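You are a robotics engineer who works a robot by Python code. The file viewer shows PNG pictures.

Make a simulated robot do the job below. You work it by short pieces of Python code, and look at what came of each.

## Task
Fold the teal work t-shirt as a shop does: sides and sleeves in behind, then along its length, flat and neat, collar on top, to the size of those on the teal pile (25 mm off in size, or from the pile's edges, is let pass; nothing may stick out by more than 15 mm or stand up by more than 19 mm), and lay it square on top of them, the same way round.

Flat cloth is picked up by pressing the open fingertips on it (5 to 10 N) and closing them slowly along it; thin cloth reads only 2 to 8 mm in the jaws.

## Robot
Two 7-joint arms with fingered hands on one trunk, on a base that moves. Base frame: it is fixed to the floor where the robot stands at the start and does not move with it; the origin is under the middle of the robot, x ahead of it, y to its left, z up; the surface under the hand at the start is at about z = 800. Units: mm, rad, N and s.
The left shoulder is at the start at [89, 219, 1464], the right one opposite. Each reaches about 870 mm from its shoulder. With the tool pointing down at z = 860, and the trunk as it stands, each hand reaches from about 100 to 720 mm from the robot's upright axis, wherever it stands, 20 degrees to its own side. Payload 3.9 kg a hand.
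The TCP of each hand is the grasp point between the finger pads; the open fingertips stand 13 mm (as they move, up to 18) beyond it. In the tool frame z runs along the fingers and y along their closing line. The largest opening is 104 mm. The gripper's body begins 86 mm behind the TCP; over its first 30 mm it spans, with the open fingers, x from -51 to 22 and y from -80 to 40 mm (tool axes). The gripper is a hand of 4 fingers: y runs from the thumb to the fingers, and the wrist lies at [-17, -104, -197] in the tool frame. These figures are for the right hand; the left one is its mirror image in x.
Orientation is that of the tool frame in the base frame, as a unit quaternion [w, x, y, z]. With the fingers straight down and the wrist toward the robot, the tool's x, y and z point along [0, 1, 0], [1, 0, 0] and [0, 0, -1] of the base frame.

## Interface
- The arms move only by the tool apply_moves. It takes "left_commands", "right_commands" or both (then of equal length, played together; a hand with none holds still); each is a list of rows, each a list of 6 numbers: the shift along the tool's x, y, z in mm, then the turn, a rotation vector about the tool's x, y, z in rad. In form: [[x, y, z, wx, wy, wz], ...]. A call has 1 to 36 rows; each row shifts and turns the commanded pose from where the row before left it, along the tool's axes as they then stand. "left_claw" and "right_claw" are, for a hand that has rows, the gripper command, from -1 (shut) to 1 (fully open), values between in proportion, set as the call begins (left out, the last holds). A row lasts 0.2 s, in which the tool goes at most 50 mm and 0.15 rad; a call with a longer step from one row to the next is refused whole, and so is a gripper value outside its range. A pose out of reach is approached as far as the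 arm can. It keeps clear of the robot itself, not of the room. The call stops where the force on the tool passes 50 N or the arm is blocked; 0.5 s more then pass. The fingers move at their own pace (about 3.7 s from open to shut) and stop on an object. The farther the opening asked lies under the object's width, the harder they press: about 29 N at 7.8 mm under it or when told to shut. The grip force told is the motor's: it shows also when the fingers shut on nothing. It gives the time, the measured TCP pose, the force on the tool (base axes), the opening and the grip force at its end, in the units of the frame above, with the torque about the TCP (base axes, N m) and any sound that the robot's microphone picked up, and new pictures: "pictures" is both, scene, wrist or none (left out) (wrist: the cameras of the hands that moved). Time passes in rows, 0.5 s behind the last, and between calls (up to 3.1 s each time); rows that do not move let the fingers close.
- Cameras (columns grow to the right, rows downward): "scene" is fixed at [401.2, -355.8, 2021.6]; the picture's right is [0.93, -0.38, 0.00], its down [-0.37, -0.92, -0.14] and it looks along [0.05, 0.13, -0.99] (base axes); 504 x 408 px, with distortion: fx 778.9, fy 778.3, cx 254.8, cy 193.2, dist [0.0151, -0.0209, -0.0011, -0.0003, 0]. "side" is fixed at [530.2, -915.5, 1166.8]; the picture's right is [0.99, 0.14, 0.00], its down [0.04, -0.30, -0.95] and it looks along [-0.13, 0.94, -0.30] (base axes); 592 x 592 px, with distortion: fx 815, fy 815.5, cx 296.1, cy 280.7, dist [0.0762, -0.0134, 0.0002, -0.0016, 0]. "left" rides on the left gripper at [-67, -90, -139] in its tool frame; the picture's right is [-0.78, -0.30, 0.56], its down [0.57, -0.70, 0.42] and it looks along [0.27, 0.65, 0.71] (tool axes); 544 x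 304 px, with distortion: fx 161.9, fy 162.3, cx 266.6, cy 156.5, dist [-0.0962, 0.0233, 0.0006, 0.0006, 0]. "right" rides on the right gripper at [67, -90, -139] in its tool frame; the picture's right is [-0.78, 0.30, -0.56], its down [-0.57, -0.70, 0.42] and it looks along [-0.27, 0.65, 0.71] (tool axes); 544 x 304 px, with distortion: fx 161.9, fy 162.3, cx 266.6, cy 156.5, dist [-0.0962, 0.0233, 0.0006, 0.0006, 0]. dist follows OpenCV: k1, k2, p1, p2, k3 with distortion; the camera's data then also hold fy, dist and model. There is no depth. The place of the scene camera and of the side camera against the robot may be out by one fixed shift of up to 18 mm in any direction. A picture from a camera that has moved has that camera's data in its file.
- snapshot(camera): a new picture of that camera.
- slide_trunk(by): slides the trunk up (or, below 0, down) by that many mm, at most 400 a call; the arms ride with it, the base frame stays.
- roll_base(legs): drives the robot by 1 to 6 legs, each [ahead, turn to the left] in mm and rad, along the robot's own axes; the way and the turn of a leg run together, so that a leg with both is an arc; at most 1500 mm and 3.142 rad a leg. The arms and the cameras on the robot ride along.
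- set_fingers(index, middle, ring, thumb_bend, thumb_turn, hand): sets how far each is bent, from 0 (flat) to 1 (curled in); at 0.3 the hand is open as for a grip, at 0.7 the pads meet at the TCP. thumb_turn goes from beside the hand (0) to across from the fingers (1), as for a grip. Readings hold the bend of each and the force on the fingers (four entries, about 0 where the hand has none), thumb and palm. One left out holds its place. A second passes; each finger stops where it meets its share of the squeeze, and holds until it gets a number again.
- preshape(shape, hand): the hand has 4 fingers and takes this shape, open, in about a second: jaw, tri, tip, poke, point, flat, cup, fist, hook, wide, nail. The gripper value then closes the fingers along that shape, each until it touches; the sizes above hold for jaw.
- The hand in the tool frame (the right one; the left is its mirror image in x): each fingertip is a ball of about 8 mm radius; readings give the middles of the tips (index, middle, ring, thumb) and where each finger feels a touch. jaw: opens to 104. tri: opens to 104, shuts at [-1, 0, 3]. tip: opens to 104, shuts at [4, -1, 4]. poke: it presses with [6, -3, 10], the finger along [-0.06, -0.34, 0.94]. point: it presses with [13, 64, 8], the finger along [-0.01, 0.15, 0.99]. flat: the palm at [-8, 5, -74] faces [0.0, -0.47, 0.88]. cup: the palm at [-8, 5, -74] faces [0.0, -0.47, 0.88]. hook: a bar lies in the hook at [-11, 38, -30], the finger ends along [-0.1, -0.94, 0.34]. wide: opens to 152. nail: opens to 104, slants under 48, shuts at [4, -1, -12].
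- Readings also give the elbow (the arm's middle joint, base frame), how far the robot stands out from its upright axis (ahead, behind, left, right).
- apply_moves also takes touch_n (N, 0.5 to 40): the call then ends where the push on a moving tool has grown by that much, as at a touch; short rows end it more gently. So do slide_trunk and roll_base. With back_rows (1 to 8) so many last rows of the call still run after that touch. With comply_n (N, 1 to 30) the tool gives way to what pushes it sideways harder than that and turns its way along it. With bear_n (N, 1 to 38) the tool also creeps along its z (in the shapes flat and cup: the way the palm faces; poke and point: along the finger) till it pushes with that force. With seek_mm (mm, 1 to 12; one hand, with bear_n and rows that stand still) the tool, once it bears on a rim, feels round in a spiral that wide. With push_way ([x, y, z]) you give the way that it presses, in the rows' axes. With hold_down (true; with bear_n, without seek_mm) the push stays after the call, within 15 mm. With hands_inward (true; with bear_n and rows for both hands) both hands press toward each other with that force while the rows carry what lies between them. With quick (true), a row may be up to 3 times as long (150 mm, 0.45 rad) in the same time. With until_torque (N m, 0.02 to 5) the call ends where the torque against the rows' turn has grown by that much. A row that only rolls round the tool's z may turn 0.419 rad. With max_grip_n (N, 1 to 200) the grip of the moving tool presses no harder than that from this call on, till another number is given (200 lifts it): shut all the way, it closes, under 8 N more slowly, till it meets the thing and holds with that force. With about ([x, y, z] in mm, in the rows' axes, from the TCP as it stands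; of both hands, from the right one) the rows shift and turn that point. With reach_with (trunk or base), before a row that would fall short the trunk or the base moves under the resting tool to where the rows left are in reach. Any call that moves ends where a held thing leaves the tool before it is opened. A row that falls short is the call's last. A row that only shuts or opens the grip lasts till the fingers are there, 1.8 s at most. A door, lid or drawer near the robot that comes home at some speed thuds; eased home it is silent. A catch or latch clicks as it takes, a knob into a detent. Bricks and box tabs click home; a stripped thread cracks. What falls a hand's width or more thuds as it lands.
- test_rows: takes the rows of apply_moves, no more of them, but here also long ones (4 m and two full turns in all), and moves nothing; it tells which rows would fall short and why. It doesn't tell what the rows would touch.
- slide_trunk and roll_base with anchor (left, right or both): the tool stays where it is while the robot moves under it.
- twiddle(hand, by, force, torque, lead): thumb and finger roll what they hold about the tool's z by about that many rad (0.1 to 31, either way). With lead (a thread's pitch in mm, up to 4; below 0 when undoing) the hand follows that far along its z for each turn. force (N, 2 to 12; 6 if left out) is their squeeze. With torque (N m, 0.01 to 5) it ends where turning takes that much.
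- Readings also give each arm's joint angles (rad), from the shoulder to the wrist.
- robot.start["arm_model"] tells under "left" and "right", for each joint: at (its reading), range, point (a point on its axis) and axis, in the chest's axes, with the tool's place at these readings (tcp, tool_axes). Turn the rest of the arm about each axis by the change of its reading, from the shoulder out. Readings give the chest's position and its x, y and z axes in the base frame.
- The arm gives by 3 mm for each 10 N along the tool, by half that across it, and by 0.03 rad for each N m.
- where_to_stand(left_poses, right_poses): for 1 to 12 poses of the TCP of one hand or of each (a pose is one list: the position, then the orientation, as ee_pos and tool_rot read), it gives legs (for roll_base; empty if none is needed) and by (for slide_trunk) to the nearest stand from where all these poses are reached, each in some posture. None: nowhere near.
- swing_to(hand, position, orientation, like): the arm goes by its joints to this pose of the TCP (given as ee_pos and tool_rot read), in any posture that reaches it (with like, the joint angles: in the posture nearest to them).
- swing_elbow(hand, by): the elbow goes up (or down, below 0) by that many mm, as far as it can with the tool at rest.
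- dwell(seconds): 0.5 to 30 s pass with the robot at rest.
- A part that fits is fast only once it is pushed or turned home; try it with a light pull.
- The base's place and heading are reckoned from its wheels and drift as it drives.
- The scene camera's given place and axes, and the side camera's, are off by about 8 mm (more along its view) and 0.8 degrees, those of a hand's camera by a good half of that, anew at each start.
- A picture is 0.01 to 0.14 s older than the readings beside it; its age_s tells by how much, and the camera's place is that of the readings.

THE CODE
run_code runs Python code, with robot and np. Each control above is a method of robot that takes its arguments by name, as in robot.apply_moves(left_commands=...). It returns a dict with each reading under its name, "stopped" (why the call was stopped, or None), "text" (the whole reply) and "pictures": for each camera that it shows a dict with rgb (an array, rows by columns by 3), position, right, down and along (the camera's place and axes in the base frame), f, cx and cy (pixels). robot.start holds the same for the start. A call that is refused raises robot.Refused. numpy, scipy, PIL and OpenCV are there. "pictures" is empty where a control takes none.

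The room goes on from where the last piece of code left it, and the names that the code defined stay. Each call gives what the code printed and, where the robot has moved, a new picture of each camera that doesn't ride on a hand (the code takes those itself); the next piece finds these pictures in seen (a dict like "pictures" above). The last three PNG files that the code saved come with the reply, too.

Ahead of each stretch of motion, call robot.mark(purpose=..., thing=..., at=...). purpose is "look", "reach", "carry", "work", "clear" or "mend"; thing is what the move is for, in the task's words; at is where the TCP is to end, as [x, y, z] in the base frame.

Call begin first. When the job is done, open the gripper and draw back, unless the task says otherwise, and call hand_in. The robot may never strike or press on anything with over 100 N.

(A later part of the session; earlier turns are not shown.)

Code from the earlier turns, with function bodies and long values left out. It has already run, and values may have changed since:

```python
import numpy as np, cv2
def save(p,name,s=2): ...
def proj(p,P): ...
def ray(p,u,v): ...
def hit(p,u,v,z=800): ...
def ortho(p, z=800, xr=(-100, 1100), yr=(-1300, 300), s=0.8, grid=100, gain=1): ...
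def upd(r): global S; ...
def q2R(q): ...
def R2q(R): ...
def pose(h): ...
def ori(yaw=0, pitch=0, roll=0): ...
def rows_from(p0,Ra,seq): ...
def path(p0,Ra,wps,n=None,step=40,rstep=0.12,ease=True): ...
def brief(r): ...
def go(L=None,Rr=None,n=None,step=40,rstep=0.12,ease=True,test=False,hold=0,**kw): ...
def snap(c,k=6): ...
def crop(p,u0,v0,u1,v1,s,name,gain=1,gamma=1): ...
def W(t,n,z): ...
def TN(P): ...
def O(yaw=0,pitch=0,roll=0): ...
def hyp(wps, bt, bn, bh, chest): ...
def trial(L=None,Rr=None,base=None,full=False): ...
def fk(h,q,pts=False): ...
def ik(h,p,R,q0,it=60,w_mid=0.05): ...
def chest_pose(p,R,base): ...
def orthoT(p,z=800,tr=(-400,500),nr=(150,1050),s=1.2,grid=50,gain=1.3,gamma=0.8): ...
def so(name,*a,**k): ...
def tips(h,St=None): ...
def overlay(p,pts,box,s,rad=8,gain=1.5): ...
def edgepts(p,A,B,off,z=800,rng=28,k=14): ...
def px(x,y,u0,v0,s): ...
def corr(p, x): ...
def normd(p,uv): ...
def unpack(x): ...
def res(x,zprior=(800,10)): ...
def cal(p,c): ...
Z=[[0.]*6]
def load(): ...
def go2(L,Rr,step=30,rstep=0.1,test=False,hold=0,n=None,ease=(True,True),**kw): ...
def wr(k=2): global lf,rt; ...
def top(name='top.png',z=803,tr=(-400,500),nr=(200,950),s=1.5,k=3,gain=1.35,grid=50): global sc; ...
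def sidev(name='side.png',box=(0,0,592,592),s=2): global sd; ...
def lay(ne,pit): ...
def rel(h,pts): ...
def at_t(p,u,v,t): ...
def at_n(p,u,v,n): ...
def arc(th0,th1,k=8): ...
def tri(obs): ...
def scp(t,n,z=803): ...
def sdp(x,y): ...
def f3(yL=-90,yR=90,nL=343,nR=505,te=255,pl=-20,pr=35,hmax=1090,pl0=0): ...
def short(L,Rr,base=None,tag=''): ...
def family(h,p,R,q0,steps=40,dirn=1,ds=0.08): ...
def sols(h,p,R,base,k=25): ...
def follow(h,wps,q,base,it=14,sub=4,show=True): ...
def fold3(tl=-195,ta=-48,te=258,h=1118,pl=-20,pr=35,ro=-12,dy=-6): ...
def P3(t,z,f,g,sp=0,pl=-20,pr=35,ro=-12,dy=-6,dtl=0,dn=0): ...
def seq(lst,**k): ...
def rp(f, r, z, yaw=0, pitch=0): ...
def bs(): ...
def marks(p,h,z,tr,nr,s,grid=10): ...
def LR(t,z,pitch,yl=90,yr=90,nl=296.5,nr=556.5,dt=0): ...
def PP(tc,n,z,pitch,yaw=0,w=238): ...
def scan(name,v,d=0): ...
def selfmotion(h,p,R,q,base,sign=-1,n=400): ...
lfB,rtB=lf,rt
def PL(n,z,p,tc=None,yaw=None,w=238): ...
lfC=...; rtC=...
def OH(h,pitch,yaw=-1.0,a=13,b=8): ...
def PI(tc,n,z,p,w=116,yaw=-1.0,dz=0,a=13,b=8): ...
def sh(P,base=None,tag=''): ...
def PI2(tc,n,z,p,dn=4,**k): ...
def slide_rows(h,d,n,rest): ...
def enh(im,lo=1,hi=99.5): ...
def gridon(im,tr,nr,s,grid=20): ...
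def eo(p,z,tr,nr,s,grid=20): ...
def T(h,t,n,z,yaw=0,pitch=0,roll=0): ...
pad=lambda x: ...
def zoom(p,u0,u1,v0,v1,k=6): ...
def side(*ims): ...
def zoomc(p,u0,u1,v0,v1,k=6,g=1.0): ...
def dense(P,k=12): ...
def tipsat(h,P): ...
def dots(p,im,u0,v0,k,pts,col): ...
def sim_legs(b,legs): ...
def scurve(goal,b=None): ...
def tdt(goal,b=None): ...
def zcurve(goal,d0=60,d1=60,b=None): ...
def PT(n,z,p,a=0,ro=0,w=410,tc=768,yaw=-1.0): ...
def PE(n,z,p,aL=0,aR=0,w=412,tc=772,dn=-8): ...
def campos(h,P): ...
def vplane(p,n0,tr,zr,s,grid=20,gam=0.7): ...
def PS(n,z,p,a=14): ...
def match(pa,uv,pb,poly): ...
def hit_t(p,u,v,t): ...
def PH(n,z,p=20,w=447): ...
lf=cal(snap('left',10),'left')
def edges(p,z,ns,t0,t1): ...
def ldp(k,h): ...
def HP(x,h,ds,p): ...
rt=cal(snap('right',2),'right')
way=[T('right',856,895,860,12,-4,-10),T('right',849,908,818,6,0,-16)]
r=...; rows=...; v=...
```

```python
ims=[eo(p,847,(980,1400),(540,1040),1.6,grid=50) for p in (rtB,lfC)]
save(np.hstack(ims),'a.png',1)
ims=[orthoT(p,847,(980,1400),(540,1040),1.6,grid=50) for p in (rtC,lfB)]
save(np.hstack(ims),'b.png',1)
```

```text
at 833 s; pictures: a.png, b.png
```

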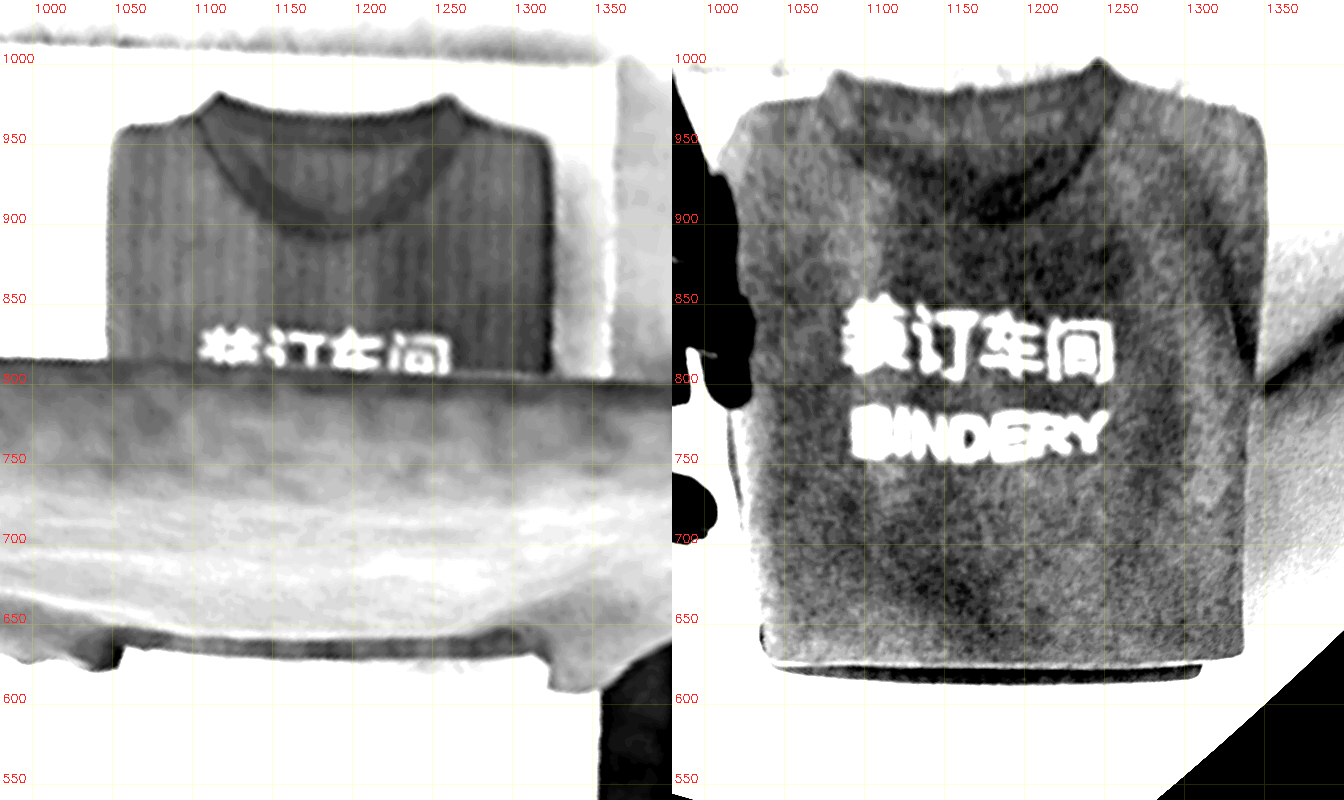

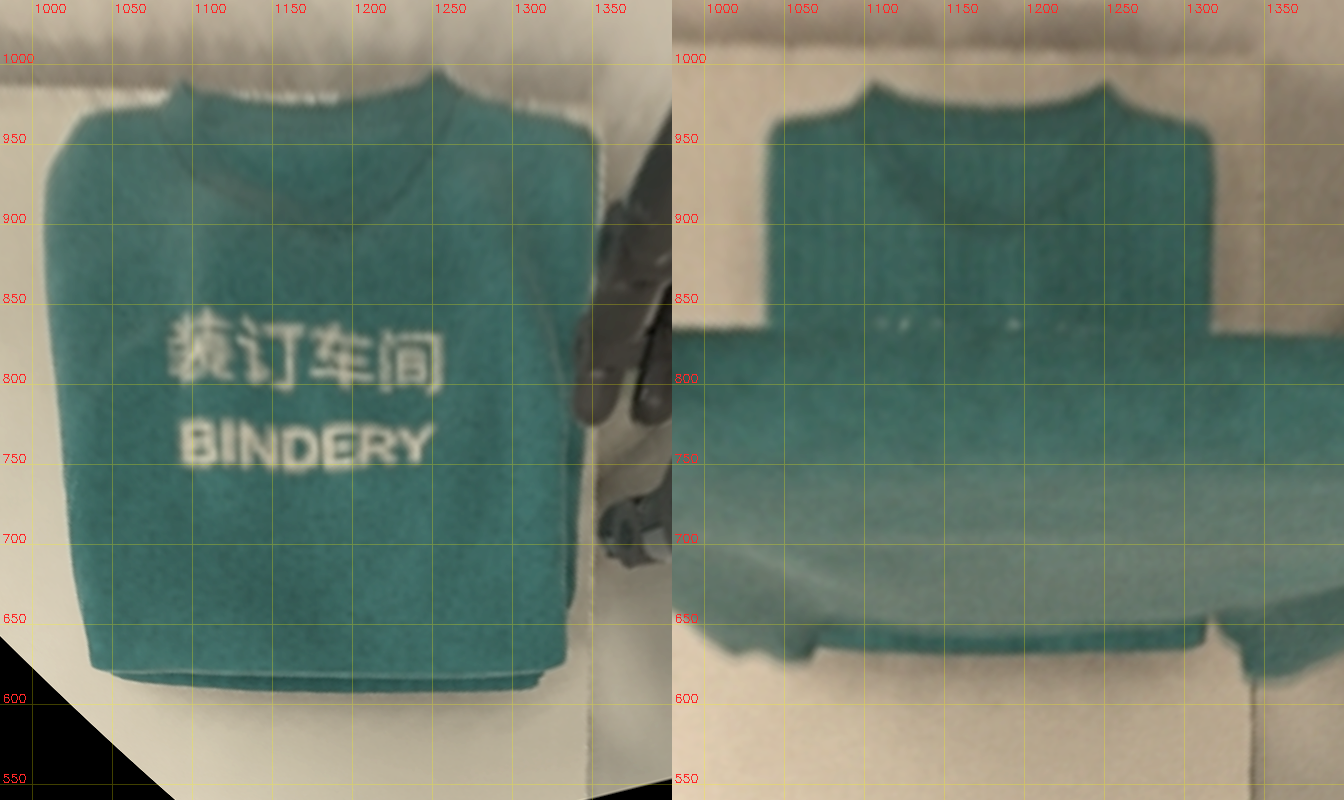

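```python
robot.mark(purpose='reach',thing='hem corners of the t-shirt',at=list(W(702,950,823)))
L=[T('left',748,534,860,-88,-2),T('left',690,660,940,-50,-8),T('left',672,790,955,-22,-12)]
Rr=[T('right',853,934,845,6,0,-12),T('right',885,880,915,10,-6,-4),T('right',912,780,955,14,-12,0)]
r=go2(L,Rr,step=36,rstep=0.12,test=True)
if 'every row' in r['text']:
    go2(L,Rr,step=36,rstep=0.12,left_claw=-0.1,right_claw=-0.1,hold=1)
    wr(2)
    a=eo(lf,806,(560,1000),(520,1020),2.0,grid=50); save(a,'a.png',1)
    b=eo(rt,806,(560,1000),(520,1020),2.0,grid=50); save(b,'b.png',1)
```

```text
13 every row is in reach
rows 13 stopped stopped in row 4 (left hand): the held thing left the tool; the commanded pose is now the measured one t 835.5
left TN [741.7 545.  877.6] F [ 0.2 -0.6  0. ] M [-121.6    1.1    0.7] cop y None cop x None tips z [871.6 871.1 874.8 876.3] w 42.8 [0.0, 0.0, 0.0, 0.1, 0.1, 0.0]
right TN [857.1 929.3 860.3] F [ 0.5 -0.3  0. ] M [-45.4 -80.1  30.4] cop y None cop x None tips z [853.6 857.7 864.9 857.7] w 45.2 [0.1, 0.1, 0.0, 0.0, 0.1, 0.0]
at 835 s; pictures: scene, side, wrists.png, a.png, b.png
```

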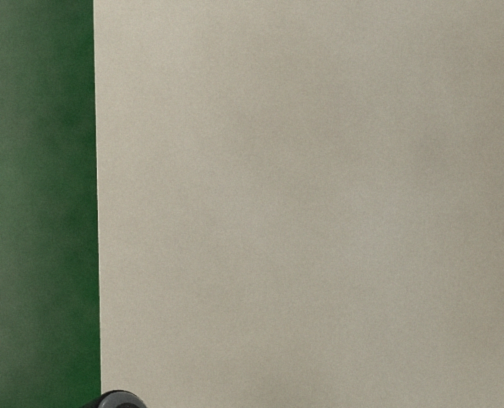

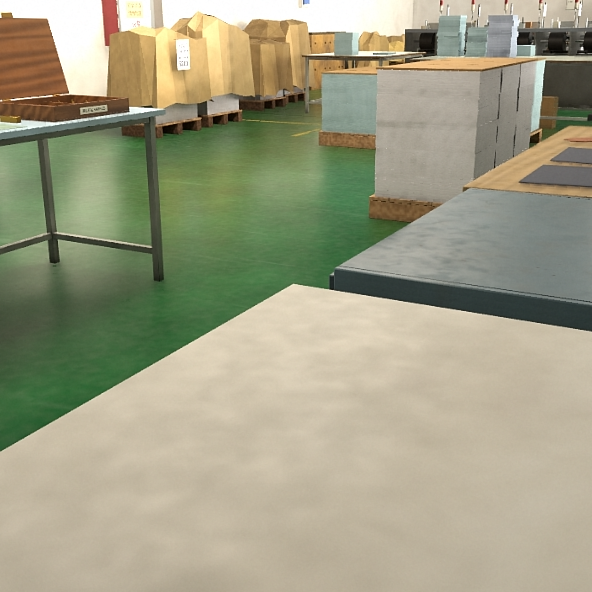

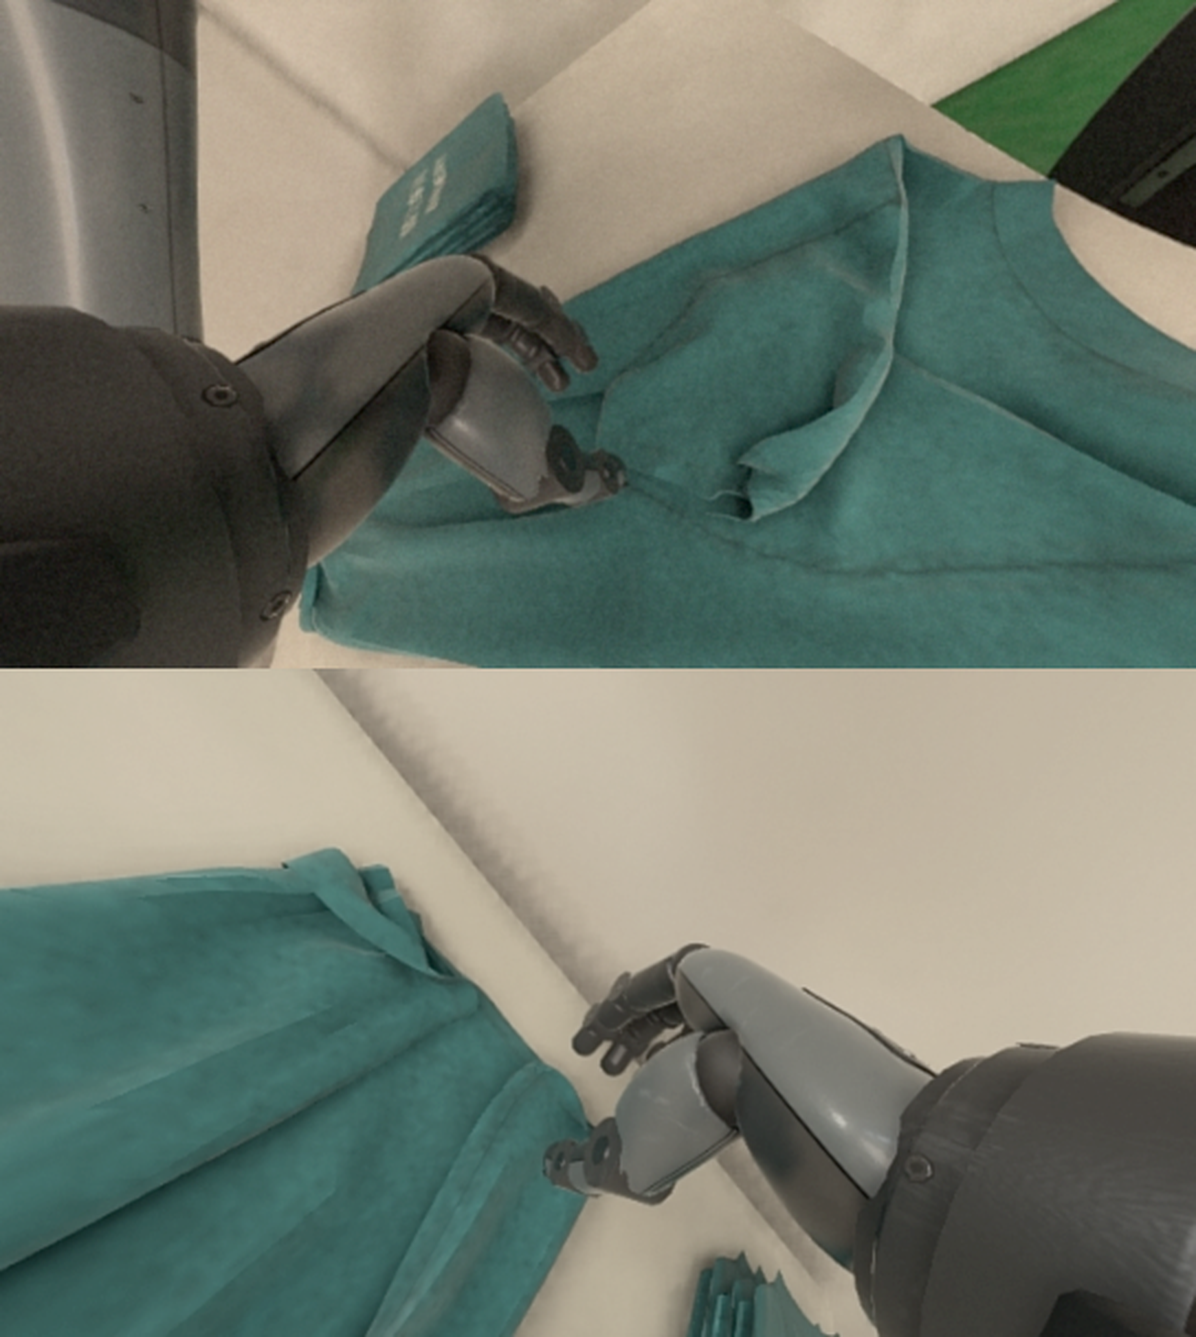

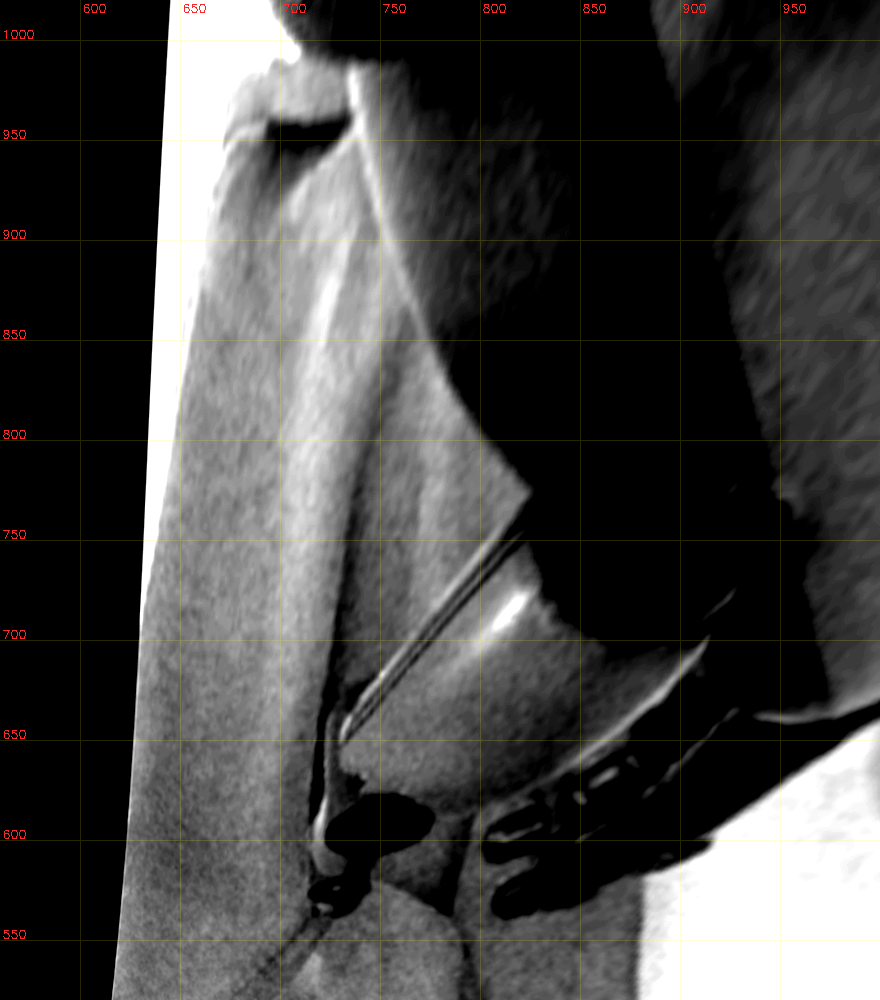

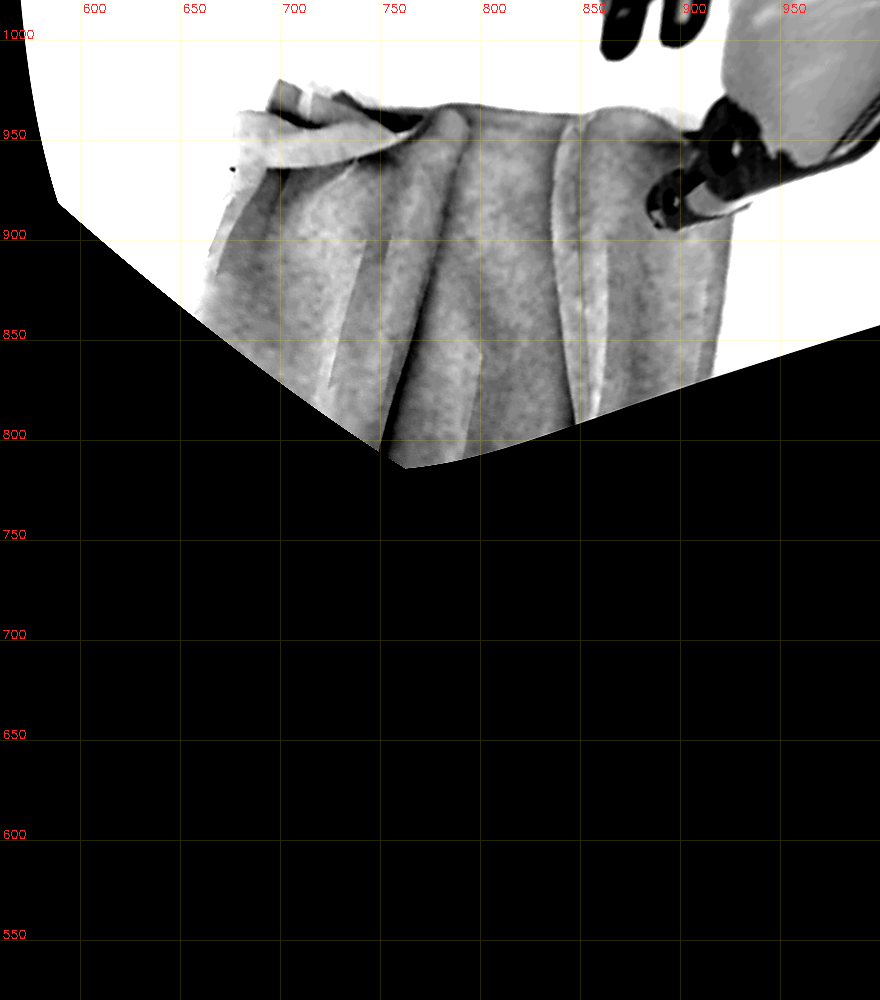

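```python
L=[T('left',690,660,942,-50,-8),T('left',672,790,955,-22,-12)]
Rr=[T('right',885,880,920,10,-6,-4),T('right',912,780,955,14,-12,0)]
go2(L,Rr,step=36,rstep=0.12,hold=1)
wr(2)
a=eo(lf,806,(560,1000),(520,1020),2.0,grid=50); save(a,'a.png',1)
b=eo(rt,806,(560,1000),(520,1020),2.0,grid=50); save(b,'b.png',1)
```

```text
rows 11 stopped None t 838.2
left TN [672.2 789.5 955.5] F [ 0.7 -0.1 -0.1] M [ -49.4 -105.7   63.1] cop y None cop x None tips z [945.4 944.8 948.6 959.1] w 43.0 [0.0, 0.0, 0.0, 0.0, 0.0, 0.1]
right TN [912.3 779.8 955.5] F [0.7 0.1 0.2] M [   9.2 -104.9   42.5] cop y None cop x None tips z [945.  945.2 948.8 958.8] w 46.0 [0.1, 0.1, 0.0, 0.0, 0.1, 0.0]
at 838 s; pictures: scene, side, wrists.png, a.png, b.png
```

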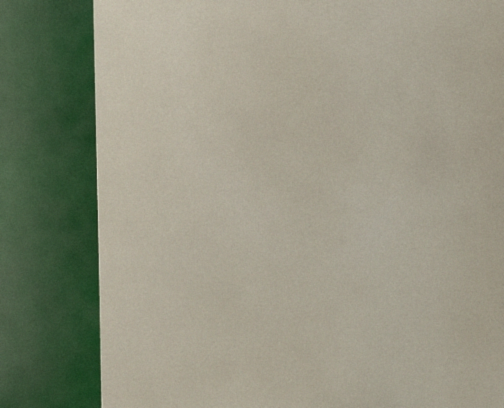

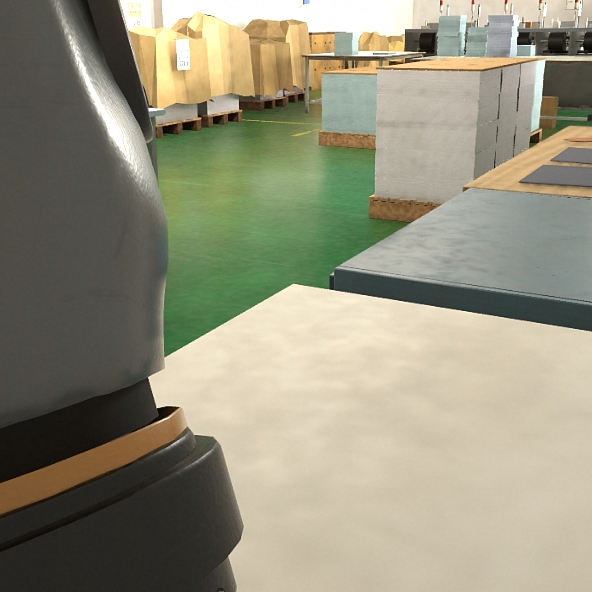

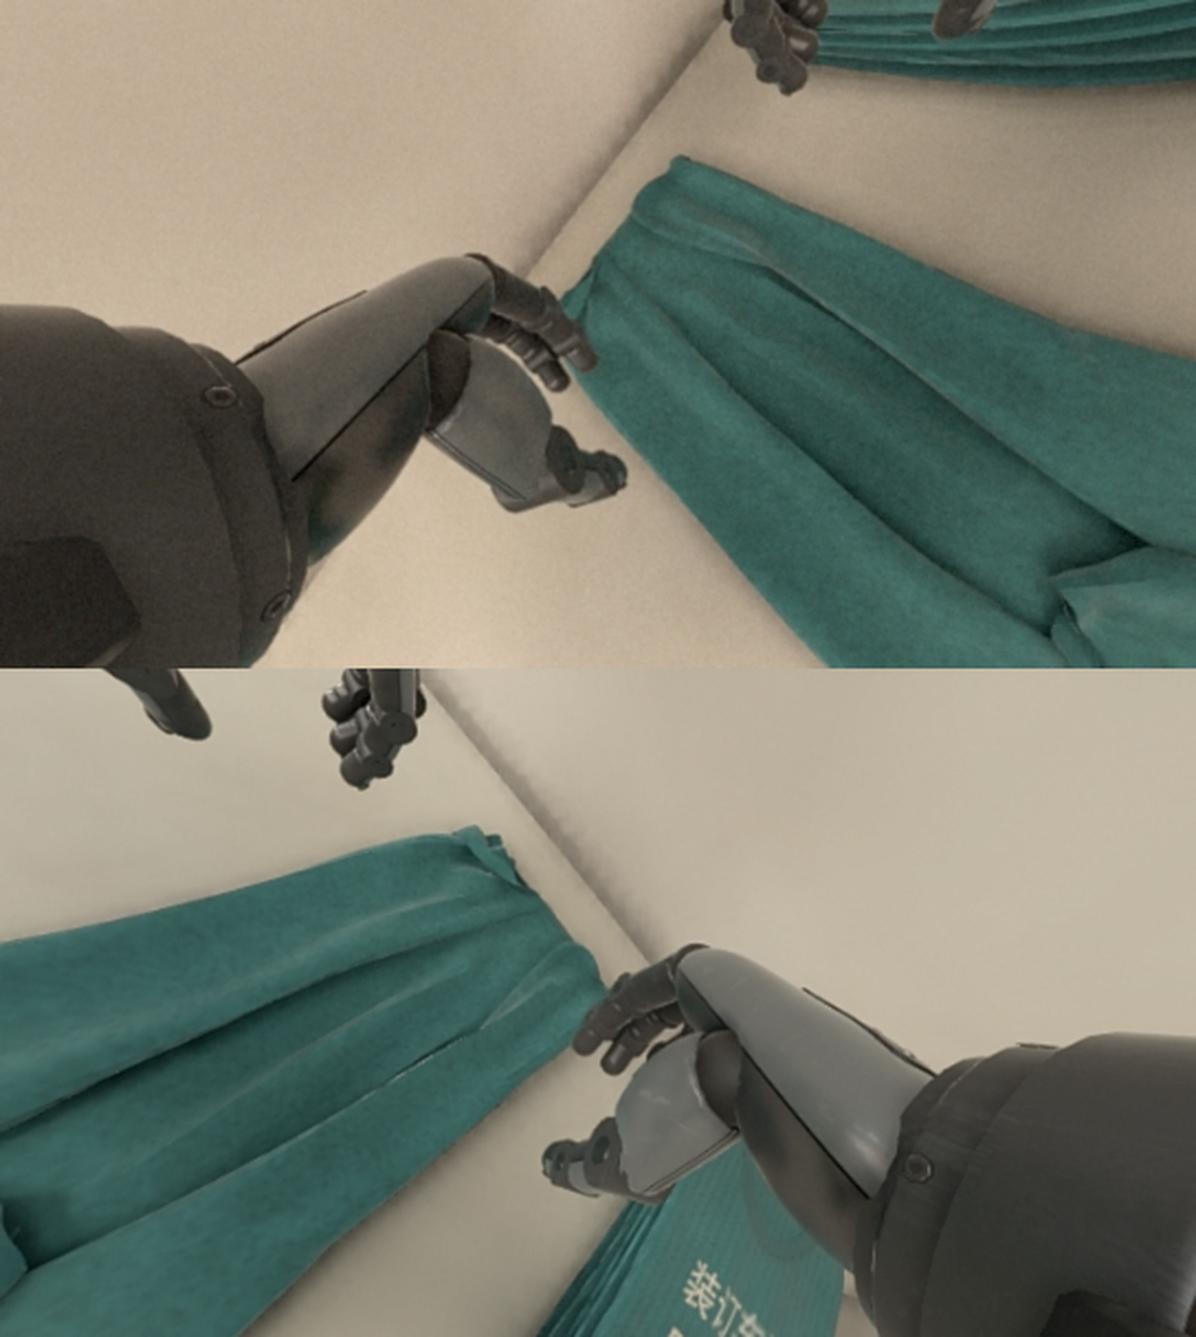

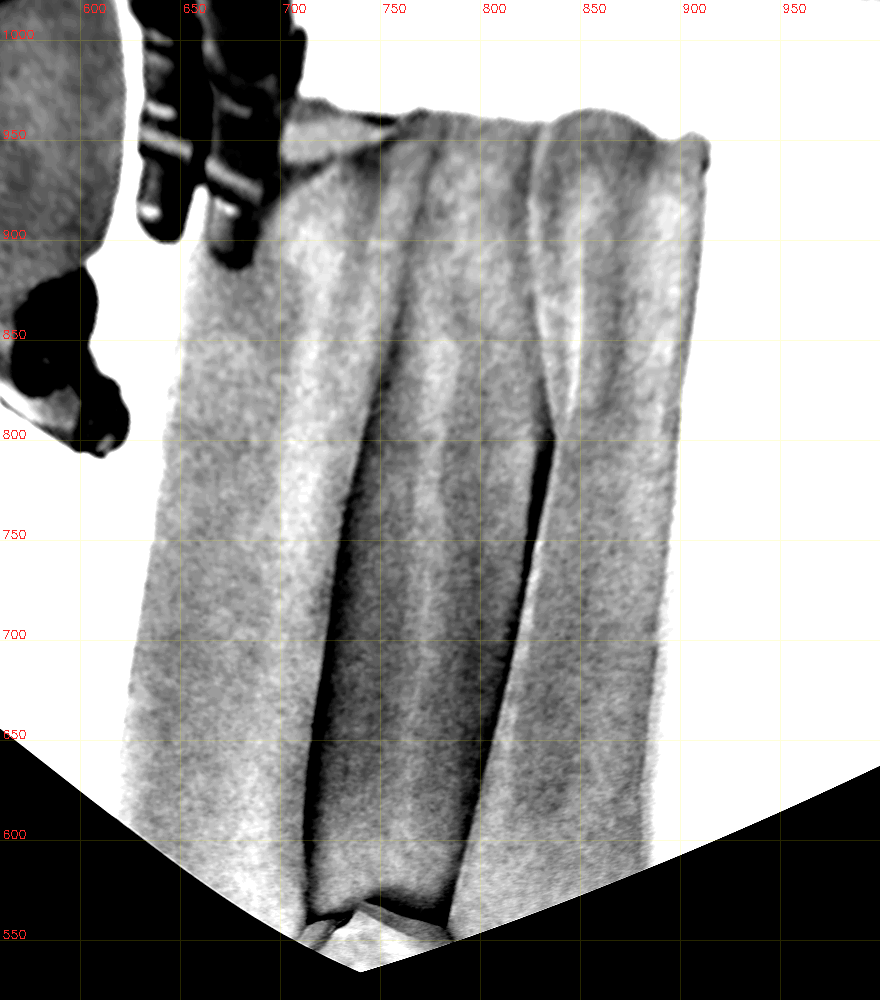

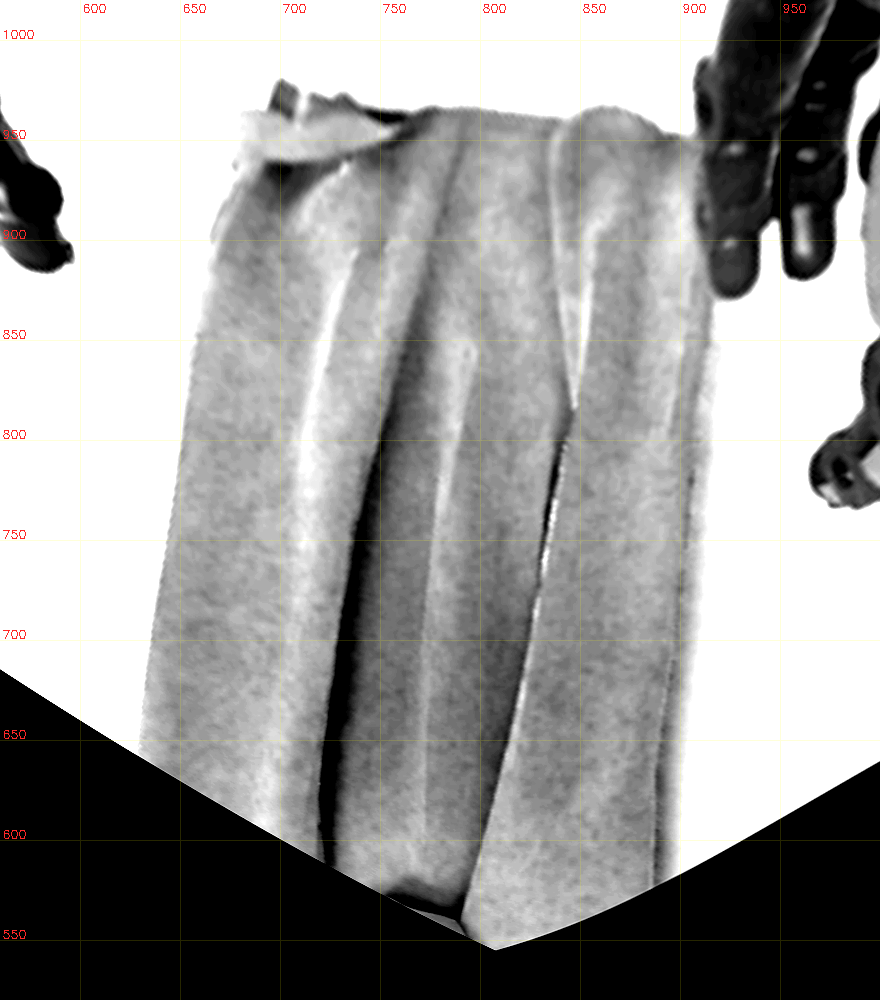

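```python
yl,yr=-13,4
HL0=np.array([712,952]);HR0=np.array([885,941])
HL1=np.array([637,360]);HR1=np.array([811,345])
def HF(u,h,p,dn=0):
    a=HL0+(HL1-HL0)*u;b=HR0+(HR1-HR0)*u
    return T('left',a[0],a[1]+dn,h,yl,p),T('right',b[0],b[1]+dn,h,yr,p)
def sp(lst): return [x[0] for x in lst],[x[1] for x in lst]
short(*sp([HF(0,860,0),HF(0,803,0)]),None,'pinch')
short(*sp([HF(0,815,0),HF(.1,880,2),HF(.25,965,5),HF(.42,1062,9),HF(.5,1092,12)]),None,'up')
short(*sp([HF(.5,1092,12),HF(.6,1052,16),HF(.75,965,22),HF(.9,878,28),HF(1,836,32),HF(1.08,832,0)]),(780,-30,-2.4,1251),'down')
```

```text
pinch None every row is in reach
up None left: row 5 (row 5: the arm would meet the robot's body; short by 18.0 mm and 0.017 rad
down (780, -30, -2.4, 1251) every row is in reach
at 838 s; pictures: scene, side
```

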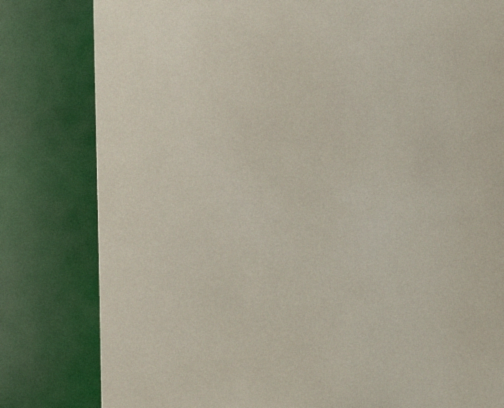

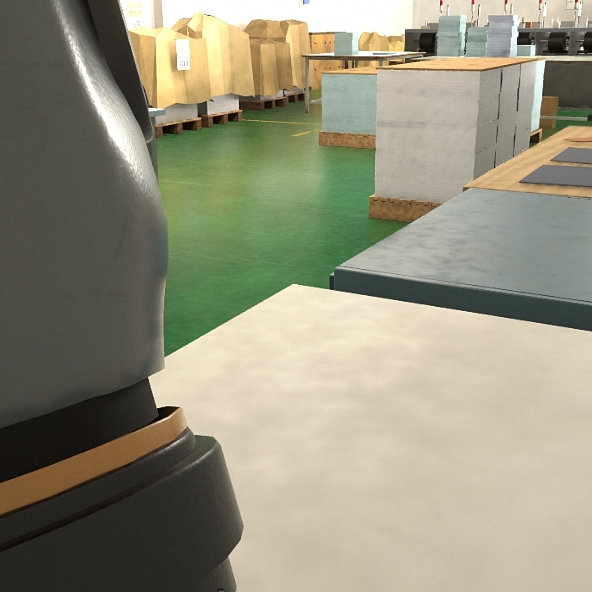

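```python
short(*sp([HF(0,815,0),HF(.1,880,3),HF(.25,965,10),HF(.42,1062,20),HF(.5,1092,24)]),None,'up p24')
short(*sp([HF(0,815,0),HF(.1,880,3),HF(.25,965,8),HF(.42,1062,14)]),None,'up to .42')
for bn in (20,-10,-30):
    short(*sp([HF(.42,1062,14),HF(.5,1092,17),HF(.6,1052,20),HF(.75,965,25),HF(.9,878,30),HF(1,836,32),HF(1.08,832,0)]),(780,bn,-2.4,1251),'down')
```

```text
up p24 None left: row 5 (row 5: the arm would meet the robot's body; short by 42.0 mm and 0.052 rad
up to .42 None every row is in reach
down (780, 20, -2.4, 1251) every row is in reach
down (780, -10, -2.4, 1251) every row is in reach
down (780, -30, -2.4, 1251) every row is in reach
at 838 s; pictures: scene, side
```

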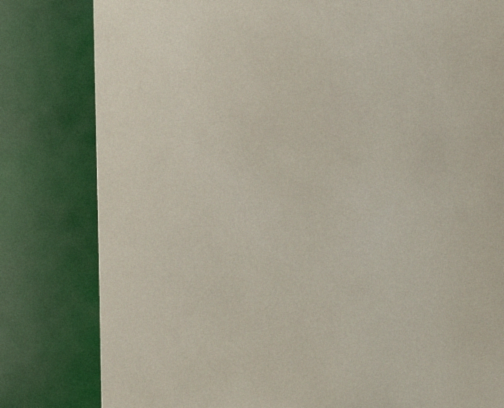

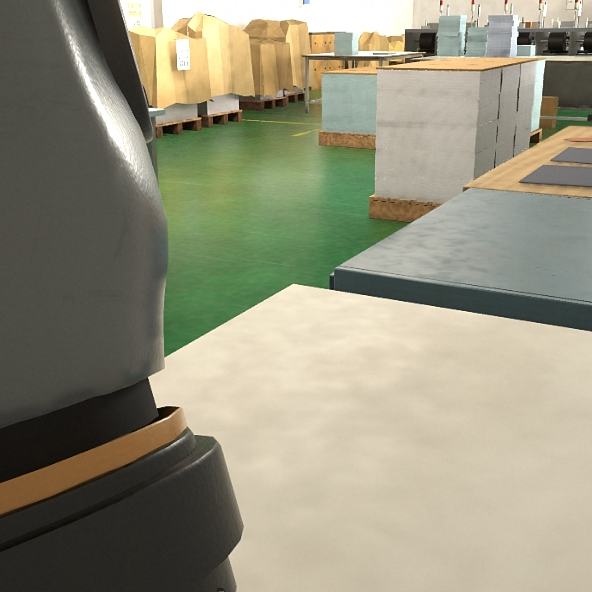

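```python
L,Rr=sp([HF(0,900,-2,-45),HF(0,842,0)])
go2(L,Rr,step=30,hold=1)
wr(2)
save(np.hstack([marks(lf,'left',806,(640,820),(860,1020),3.5,grid=20),marks(rt,'right',806,(780,960),(860,1020),3.5,grid=20)]),'a.png',1)
```

```text
rows 9 stopped None t 840.6
left TN [711.7 951.9 841.5] F [ 0.7 -0.1 -0.2] M [ -42.1 -103.4   50.4] cop y None cop x None tips z [837.3 837.2 841.  838.7] w 43.0 [0.0, 0.0, 0.1, 0.1, 0.1, 0.0]
right TN [884.6 940.  841.7] F [ 0.8 -0.  -0.3] M [  -2.2 -123.5   50.3] cop y None cop x None tips z [837.4 837.8 841.3 838.4] w 46.0 [0.1, 0.0, 0.0, 0.0, 0.0, 0.0]
at 841 s; pictures: scene, side, wrists.png, a.png
```

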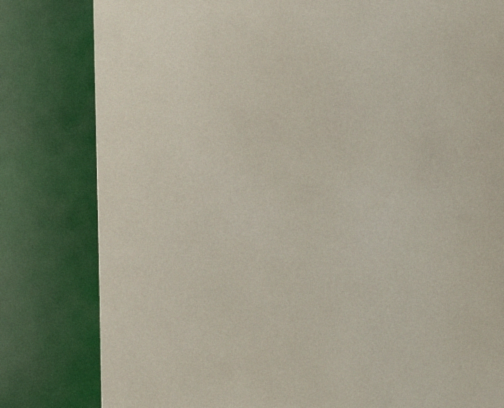

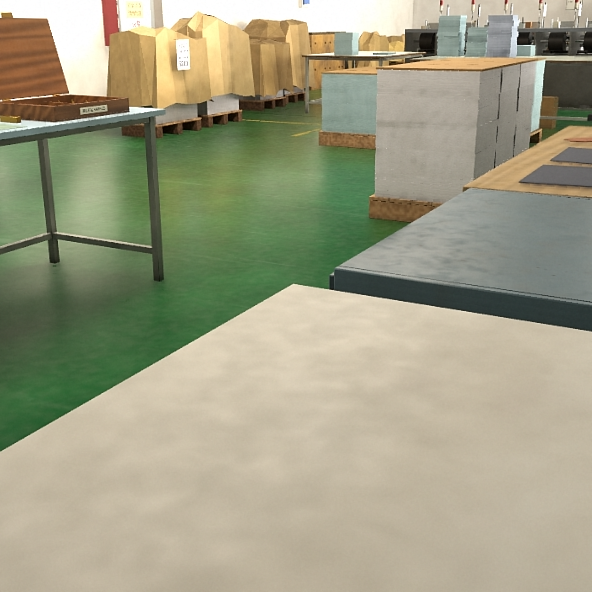

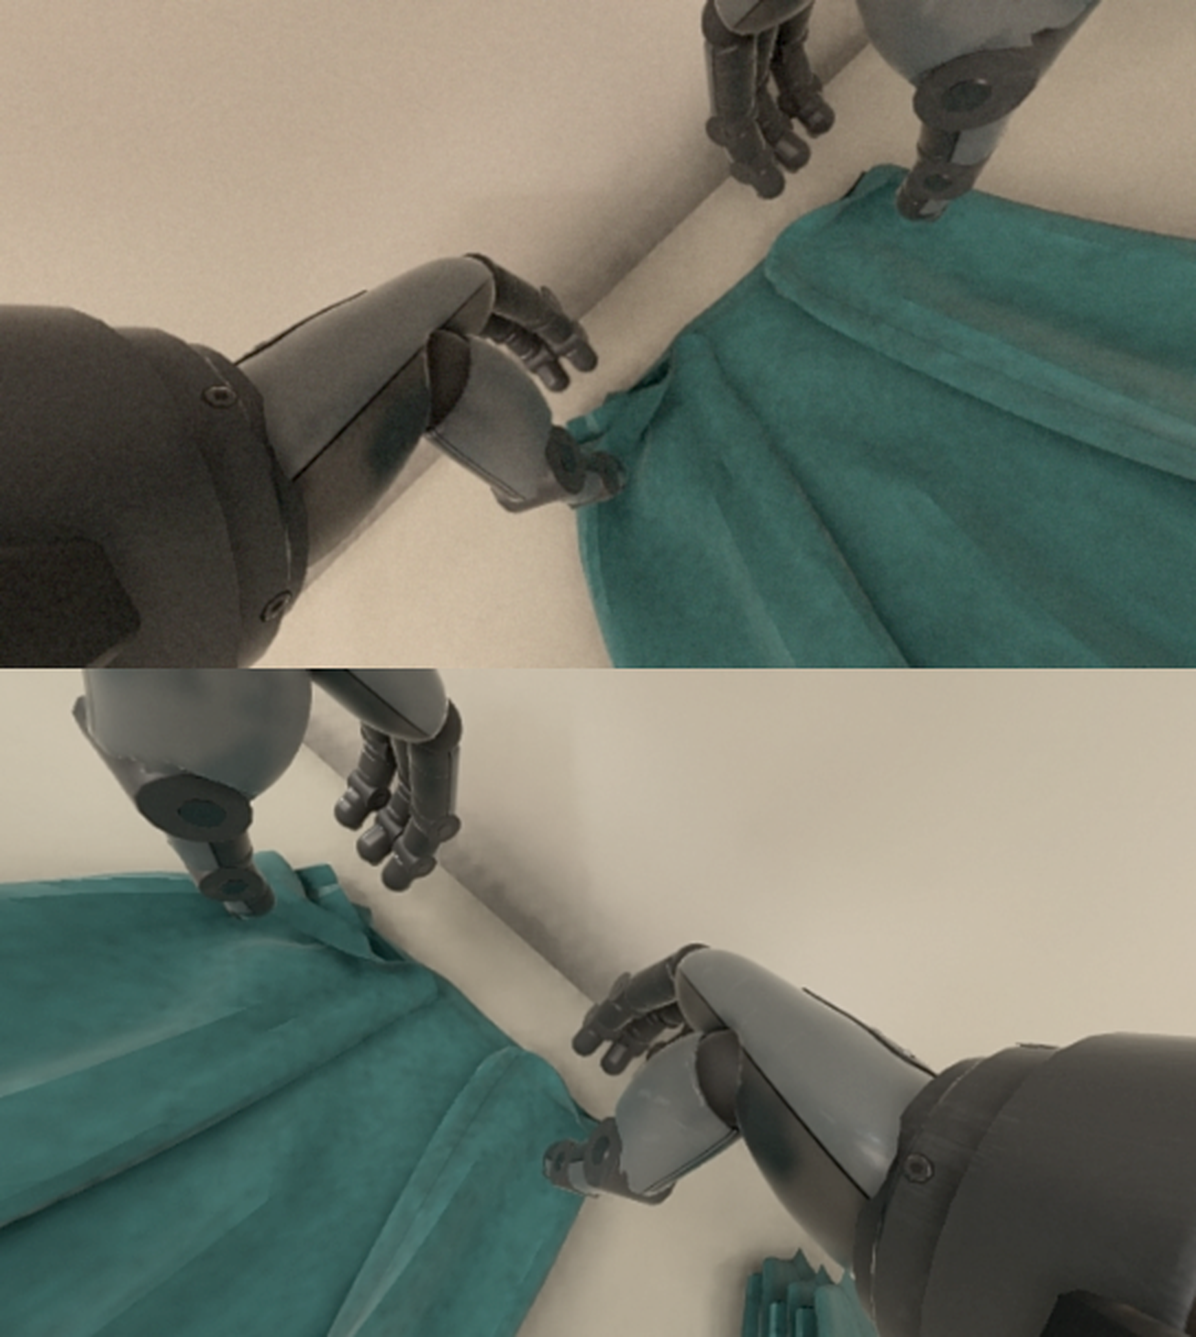

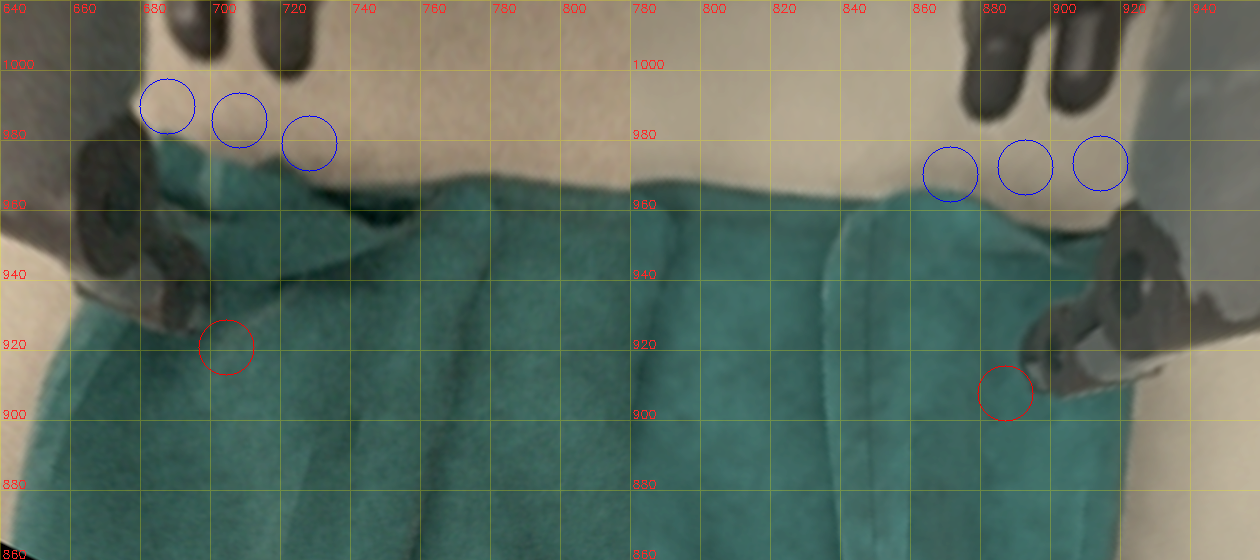

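```python
L,Rr=sp([HF(0,819,0,-1)])
go2(L,Rr,step=10)
r=upd(robot.apply_moves(left_commands=Z*6,right_commands=Z*6,bear_n=6.5));load()
r=upd(robot.apply_moves(left_commands=Z*10,right_commands=Z*10,left_claw=-1,right_claw=-1,bear_n=6.5));load()
robot.mark(purpose='work',thing='hem of the t-shirt, folded to the shoulders',at=list(W(637,360,836)))
L,Rr=sp([HF(.02,840,1),HF(.1,880,3)])
go2(L,Rr,step=18,hold=1)
wr(2)
```

```text
rows 5 stopped None t 841.9
left TN [711.9 950.9 819. ] F [ 0.6  0.1 -0.3] M [-13.  -75.2  39.7] cop y None cop x None tips z [815.  814.9 818.9 815.9] w 43.0 [0.1, 0.0, 0.0, 0.1, 0.1, 0.1]
right TN [885.2 940.6 818.7] F [ 0.7  0.3 -0.2] M [ 55.4 -98.5  40.4] cop y None cop x None tips z [814.5 814.7 818.1 815.3] w 46.0 [0.1, 0.0, 0.0, 0.0, 0.1, 0.1]
left TN [712.7 951.2 816. ] F [ 1.6  0.2 -6.5] M [197.6 -80.6  90.8] cop y -30.4 cop x -12.4 tips z [812.  811.9 815.9 812.9] w 47.0 [0.1, 0.0, 0.0, 0.0, 0.1, 0.0]
right TN [884.5 939.9 812.9] F [-0.2  0.4 -5.1] M [209.3 -68.5   1.2] cop y -41.0 cop x -13.4 tips z [808.7 808.9 812.3 811.2] w 47.5 [0.1, 0.1, 0.0, 0.1, 0.1, 0.1]
left TN [712.8 950.9 816.4] F [ 0.5 -0.3 -6.8] M [  59.6 -110.6   59.2] cop y -8.8 cop x -16.3 tips z [812.3 811.2 815.3 813.5] w 0.0 [0.0, 0.0, 0.0, 0.1, 0.0, 0.0]
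right TN [883.7 939.5 814.1] F [ 0.9  0.2 -6.4] M [ 66.2 -60.   30.5] cop y -10.3 cop x -9.4 tips z [810.2 809.7 813.9 811.3] w 0.0 [0.0, 0.1, 0.0, 0.1, 0.1, 0.0]
rows 8 stopped None t 850.0
left TN [704.4 893.3 874.5] F [0.3 0.1 0.2] M [ -50.2 -100.4   45.7] cop y None cop x None tips z [870.5 869.3 873.2 871.1] w 0.0 [0.0, 0.0, 0.1, 0.1, 0.1, 0.0]
right TN [878.1 882.7 875.4] F [1.  0.2 0.1] M [ 12.9 -67.2  26.7] cop y None cop x None tips z [871.5 872.2 875.5 871.9] w 0.0 [0.0, 0.0, 0.0, 0.0, 0.1, 0.1]
at 850 s; pictures: scene, side, wrists.png
```

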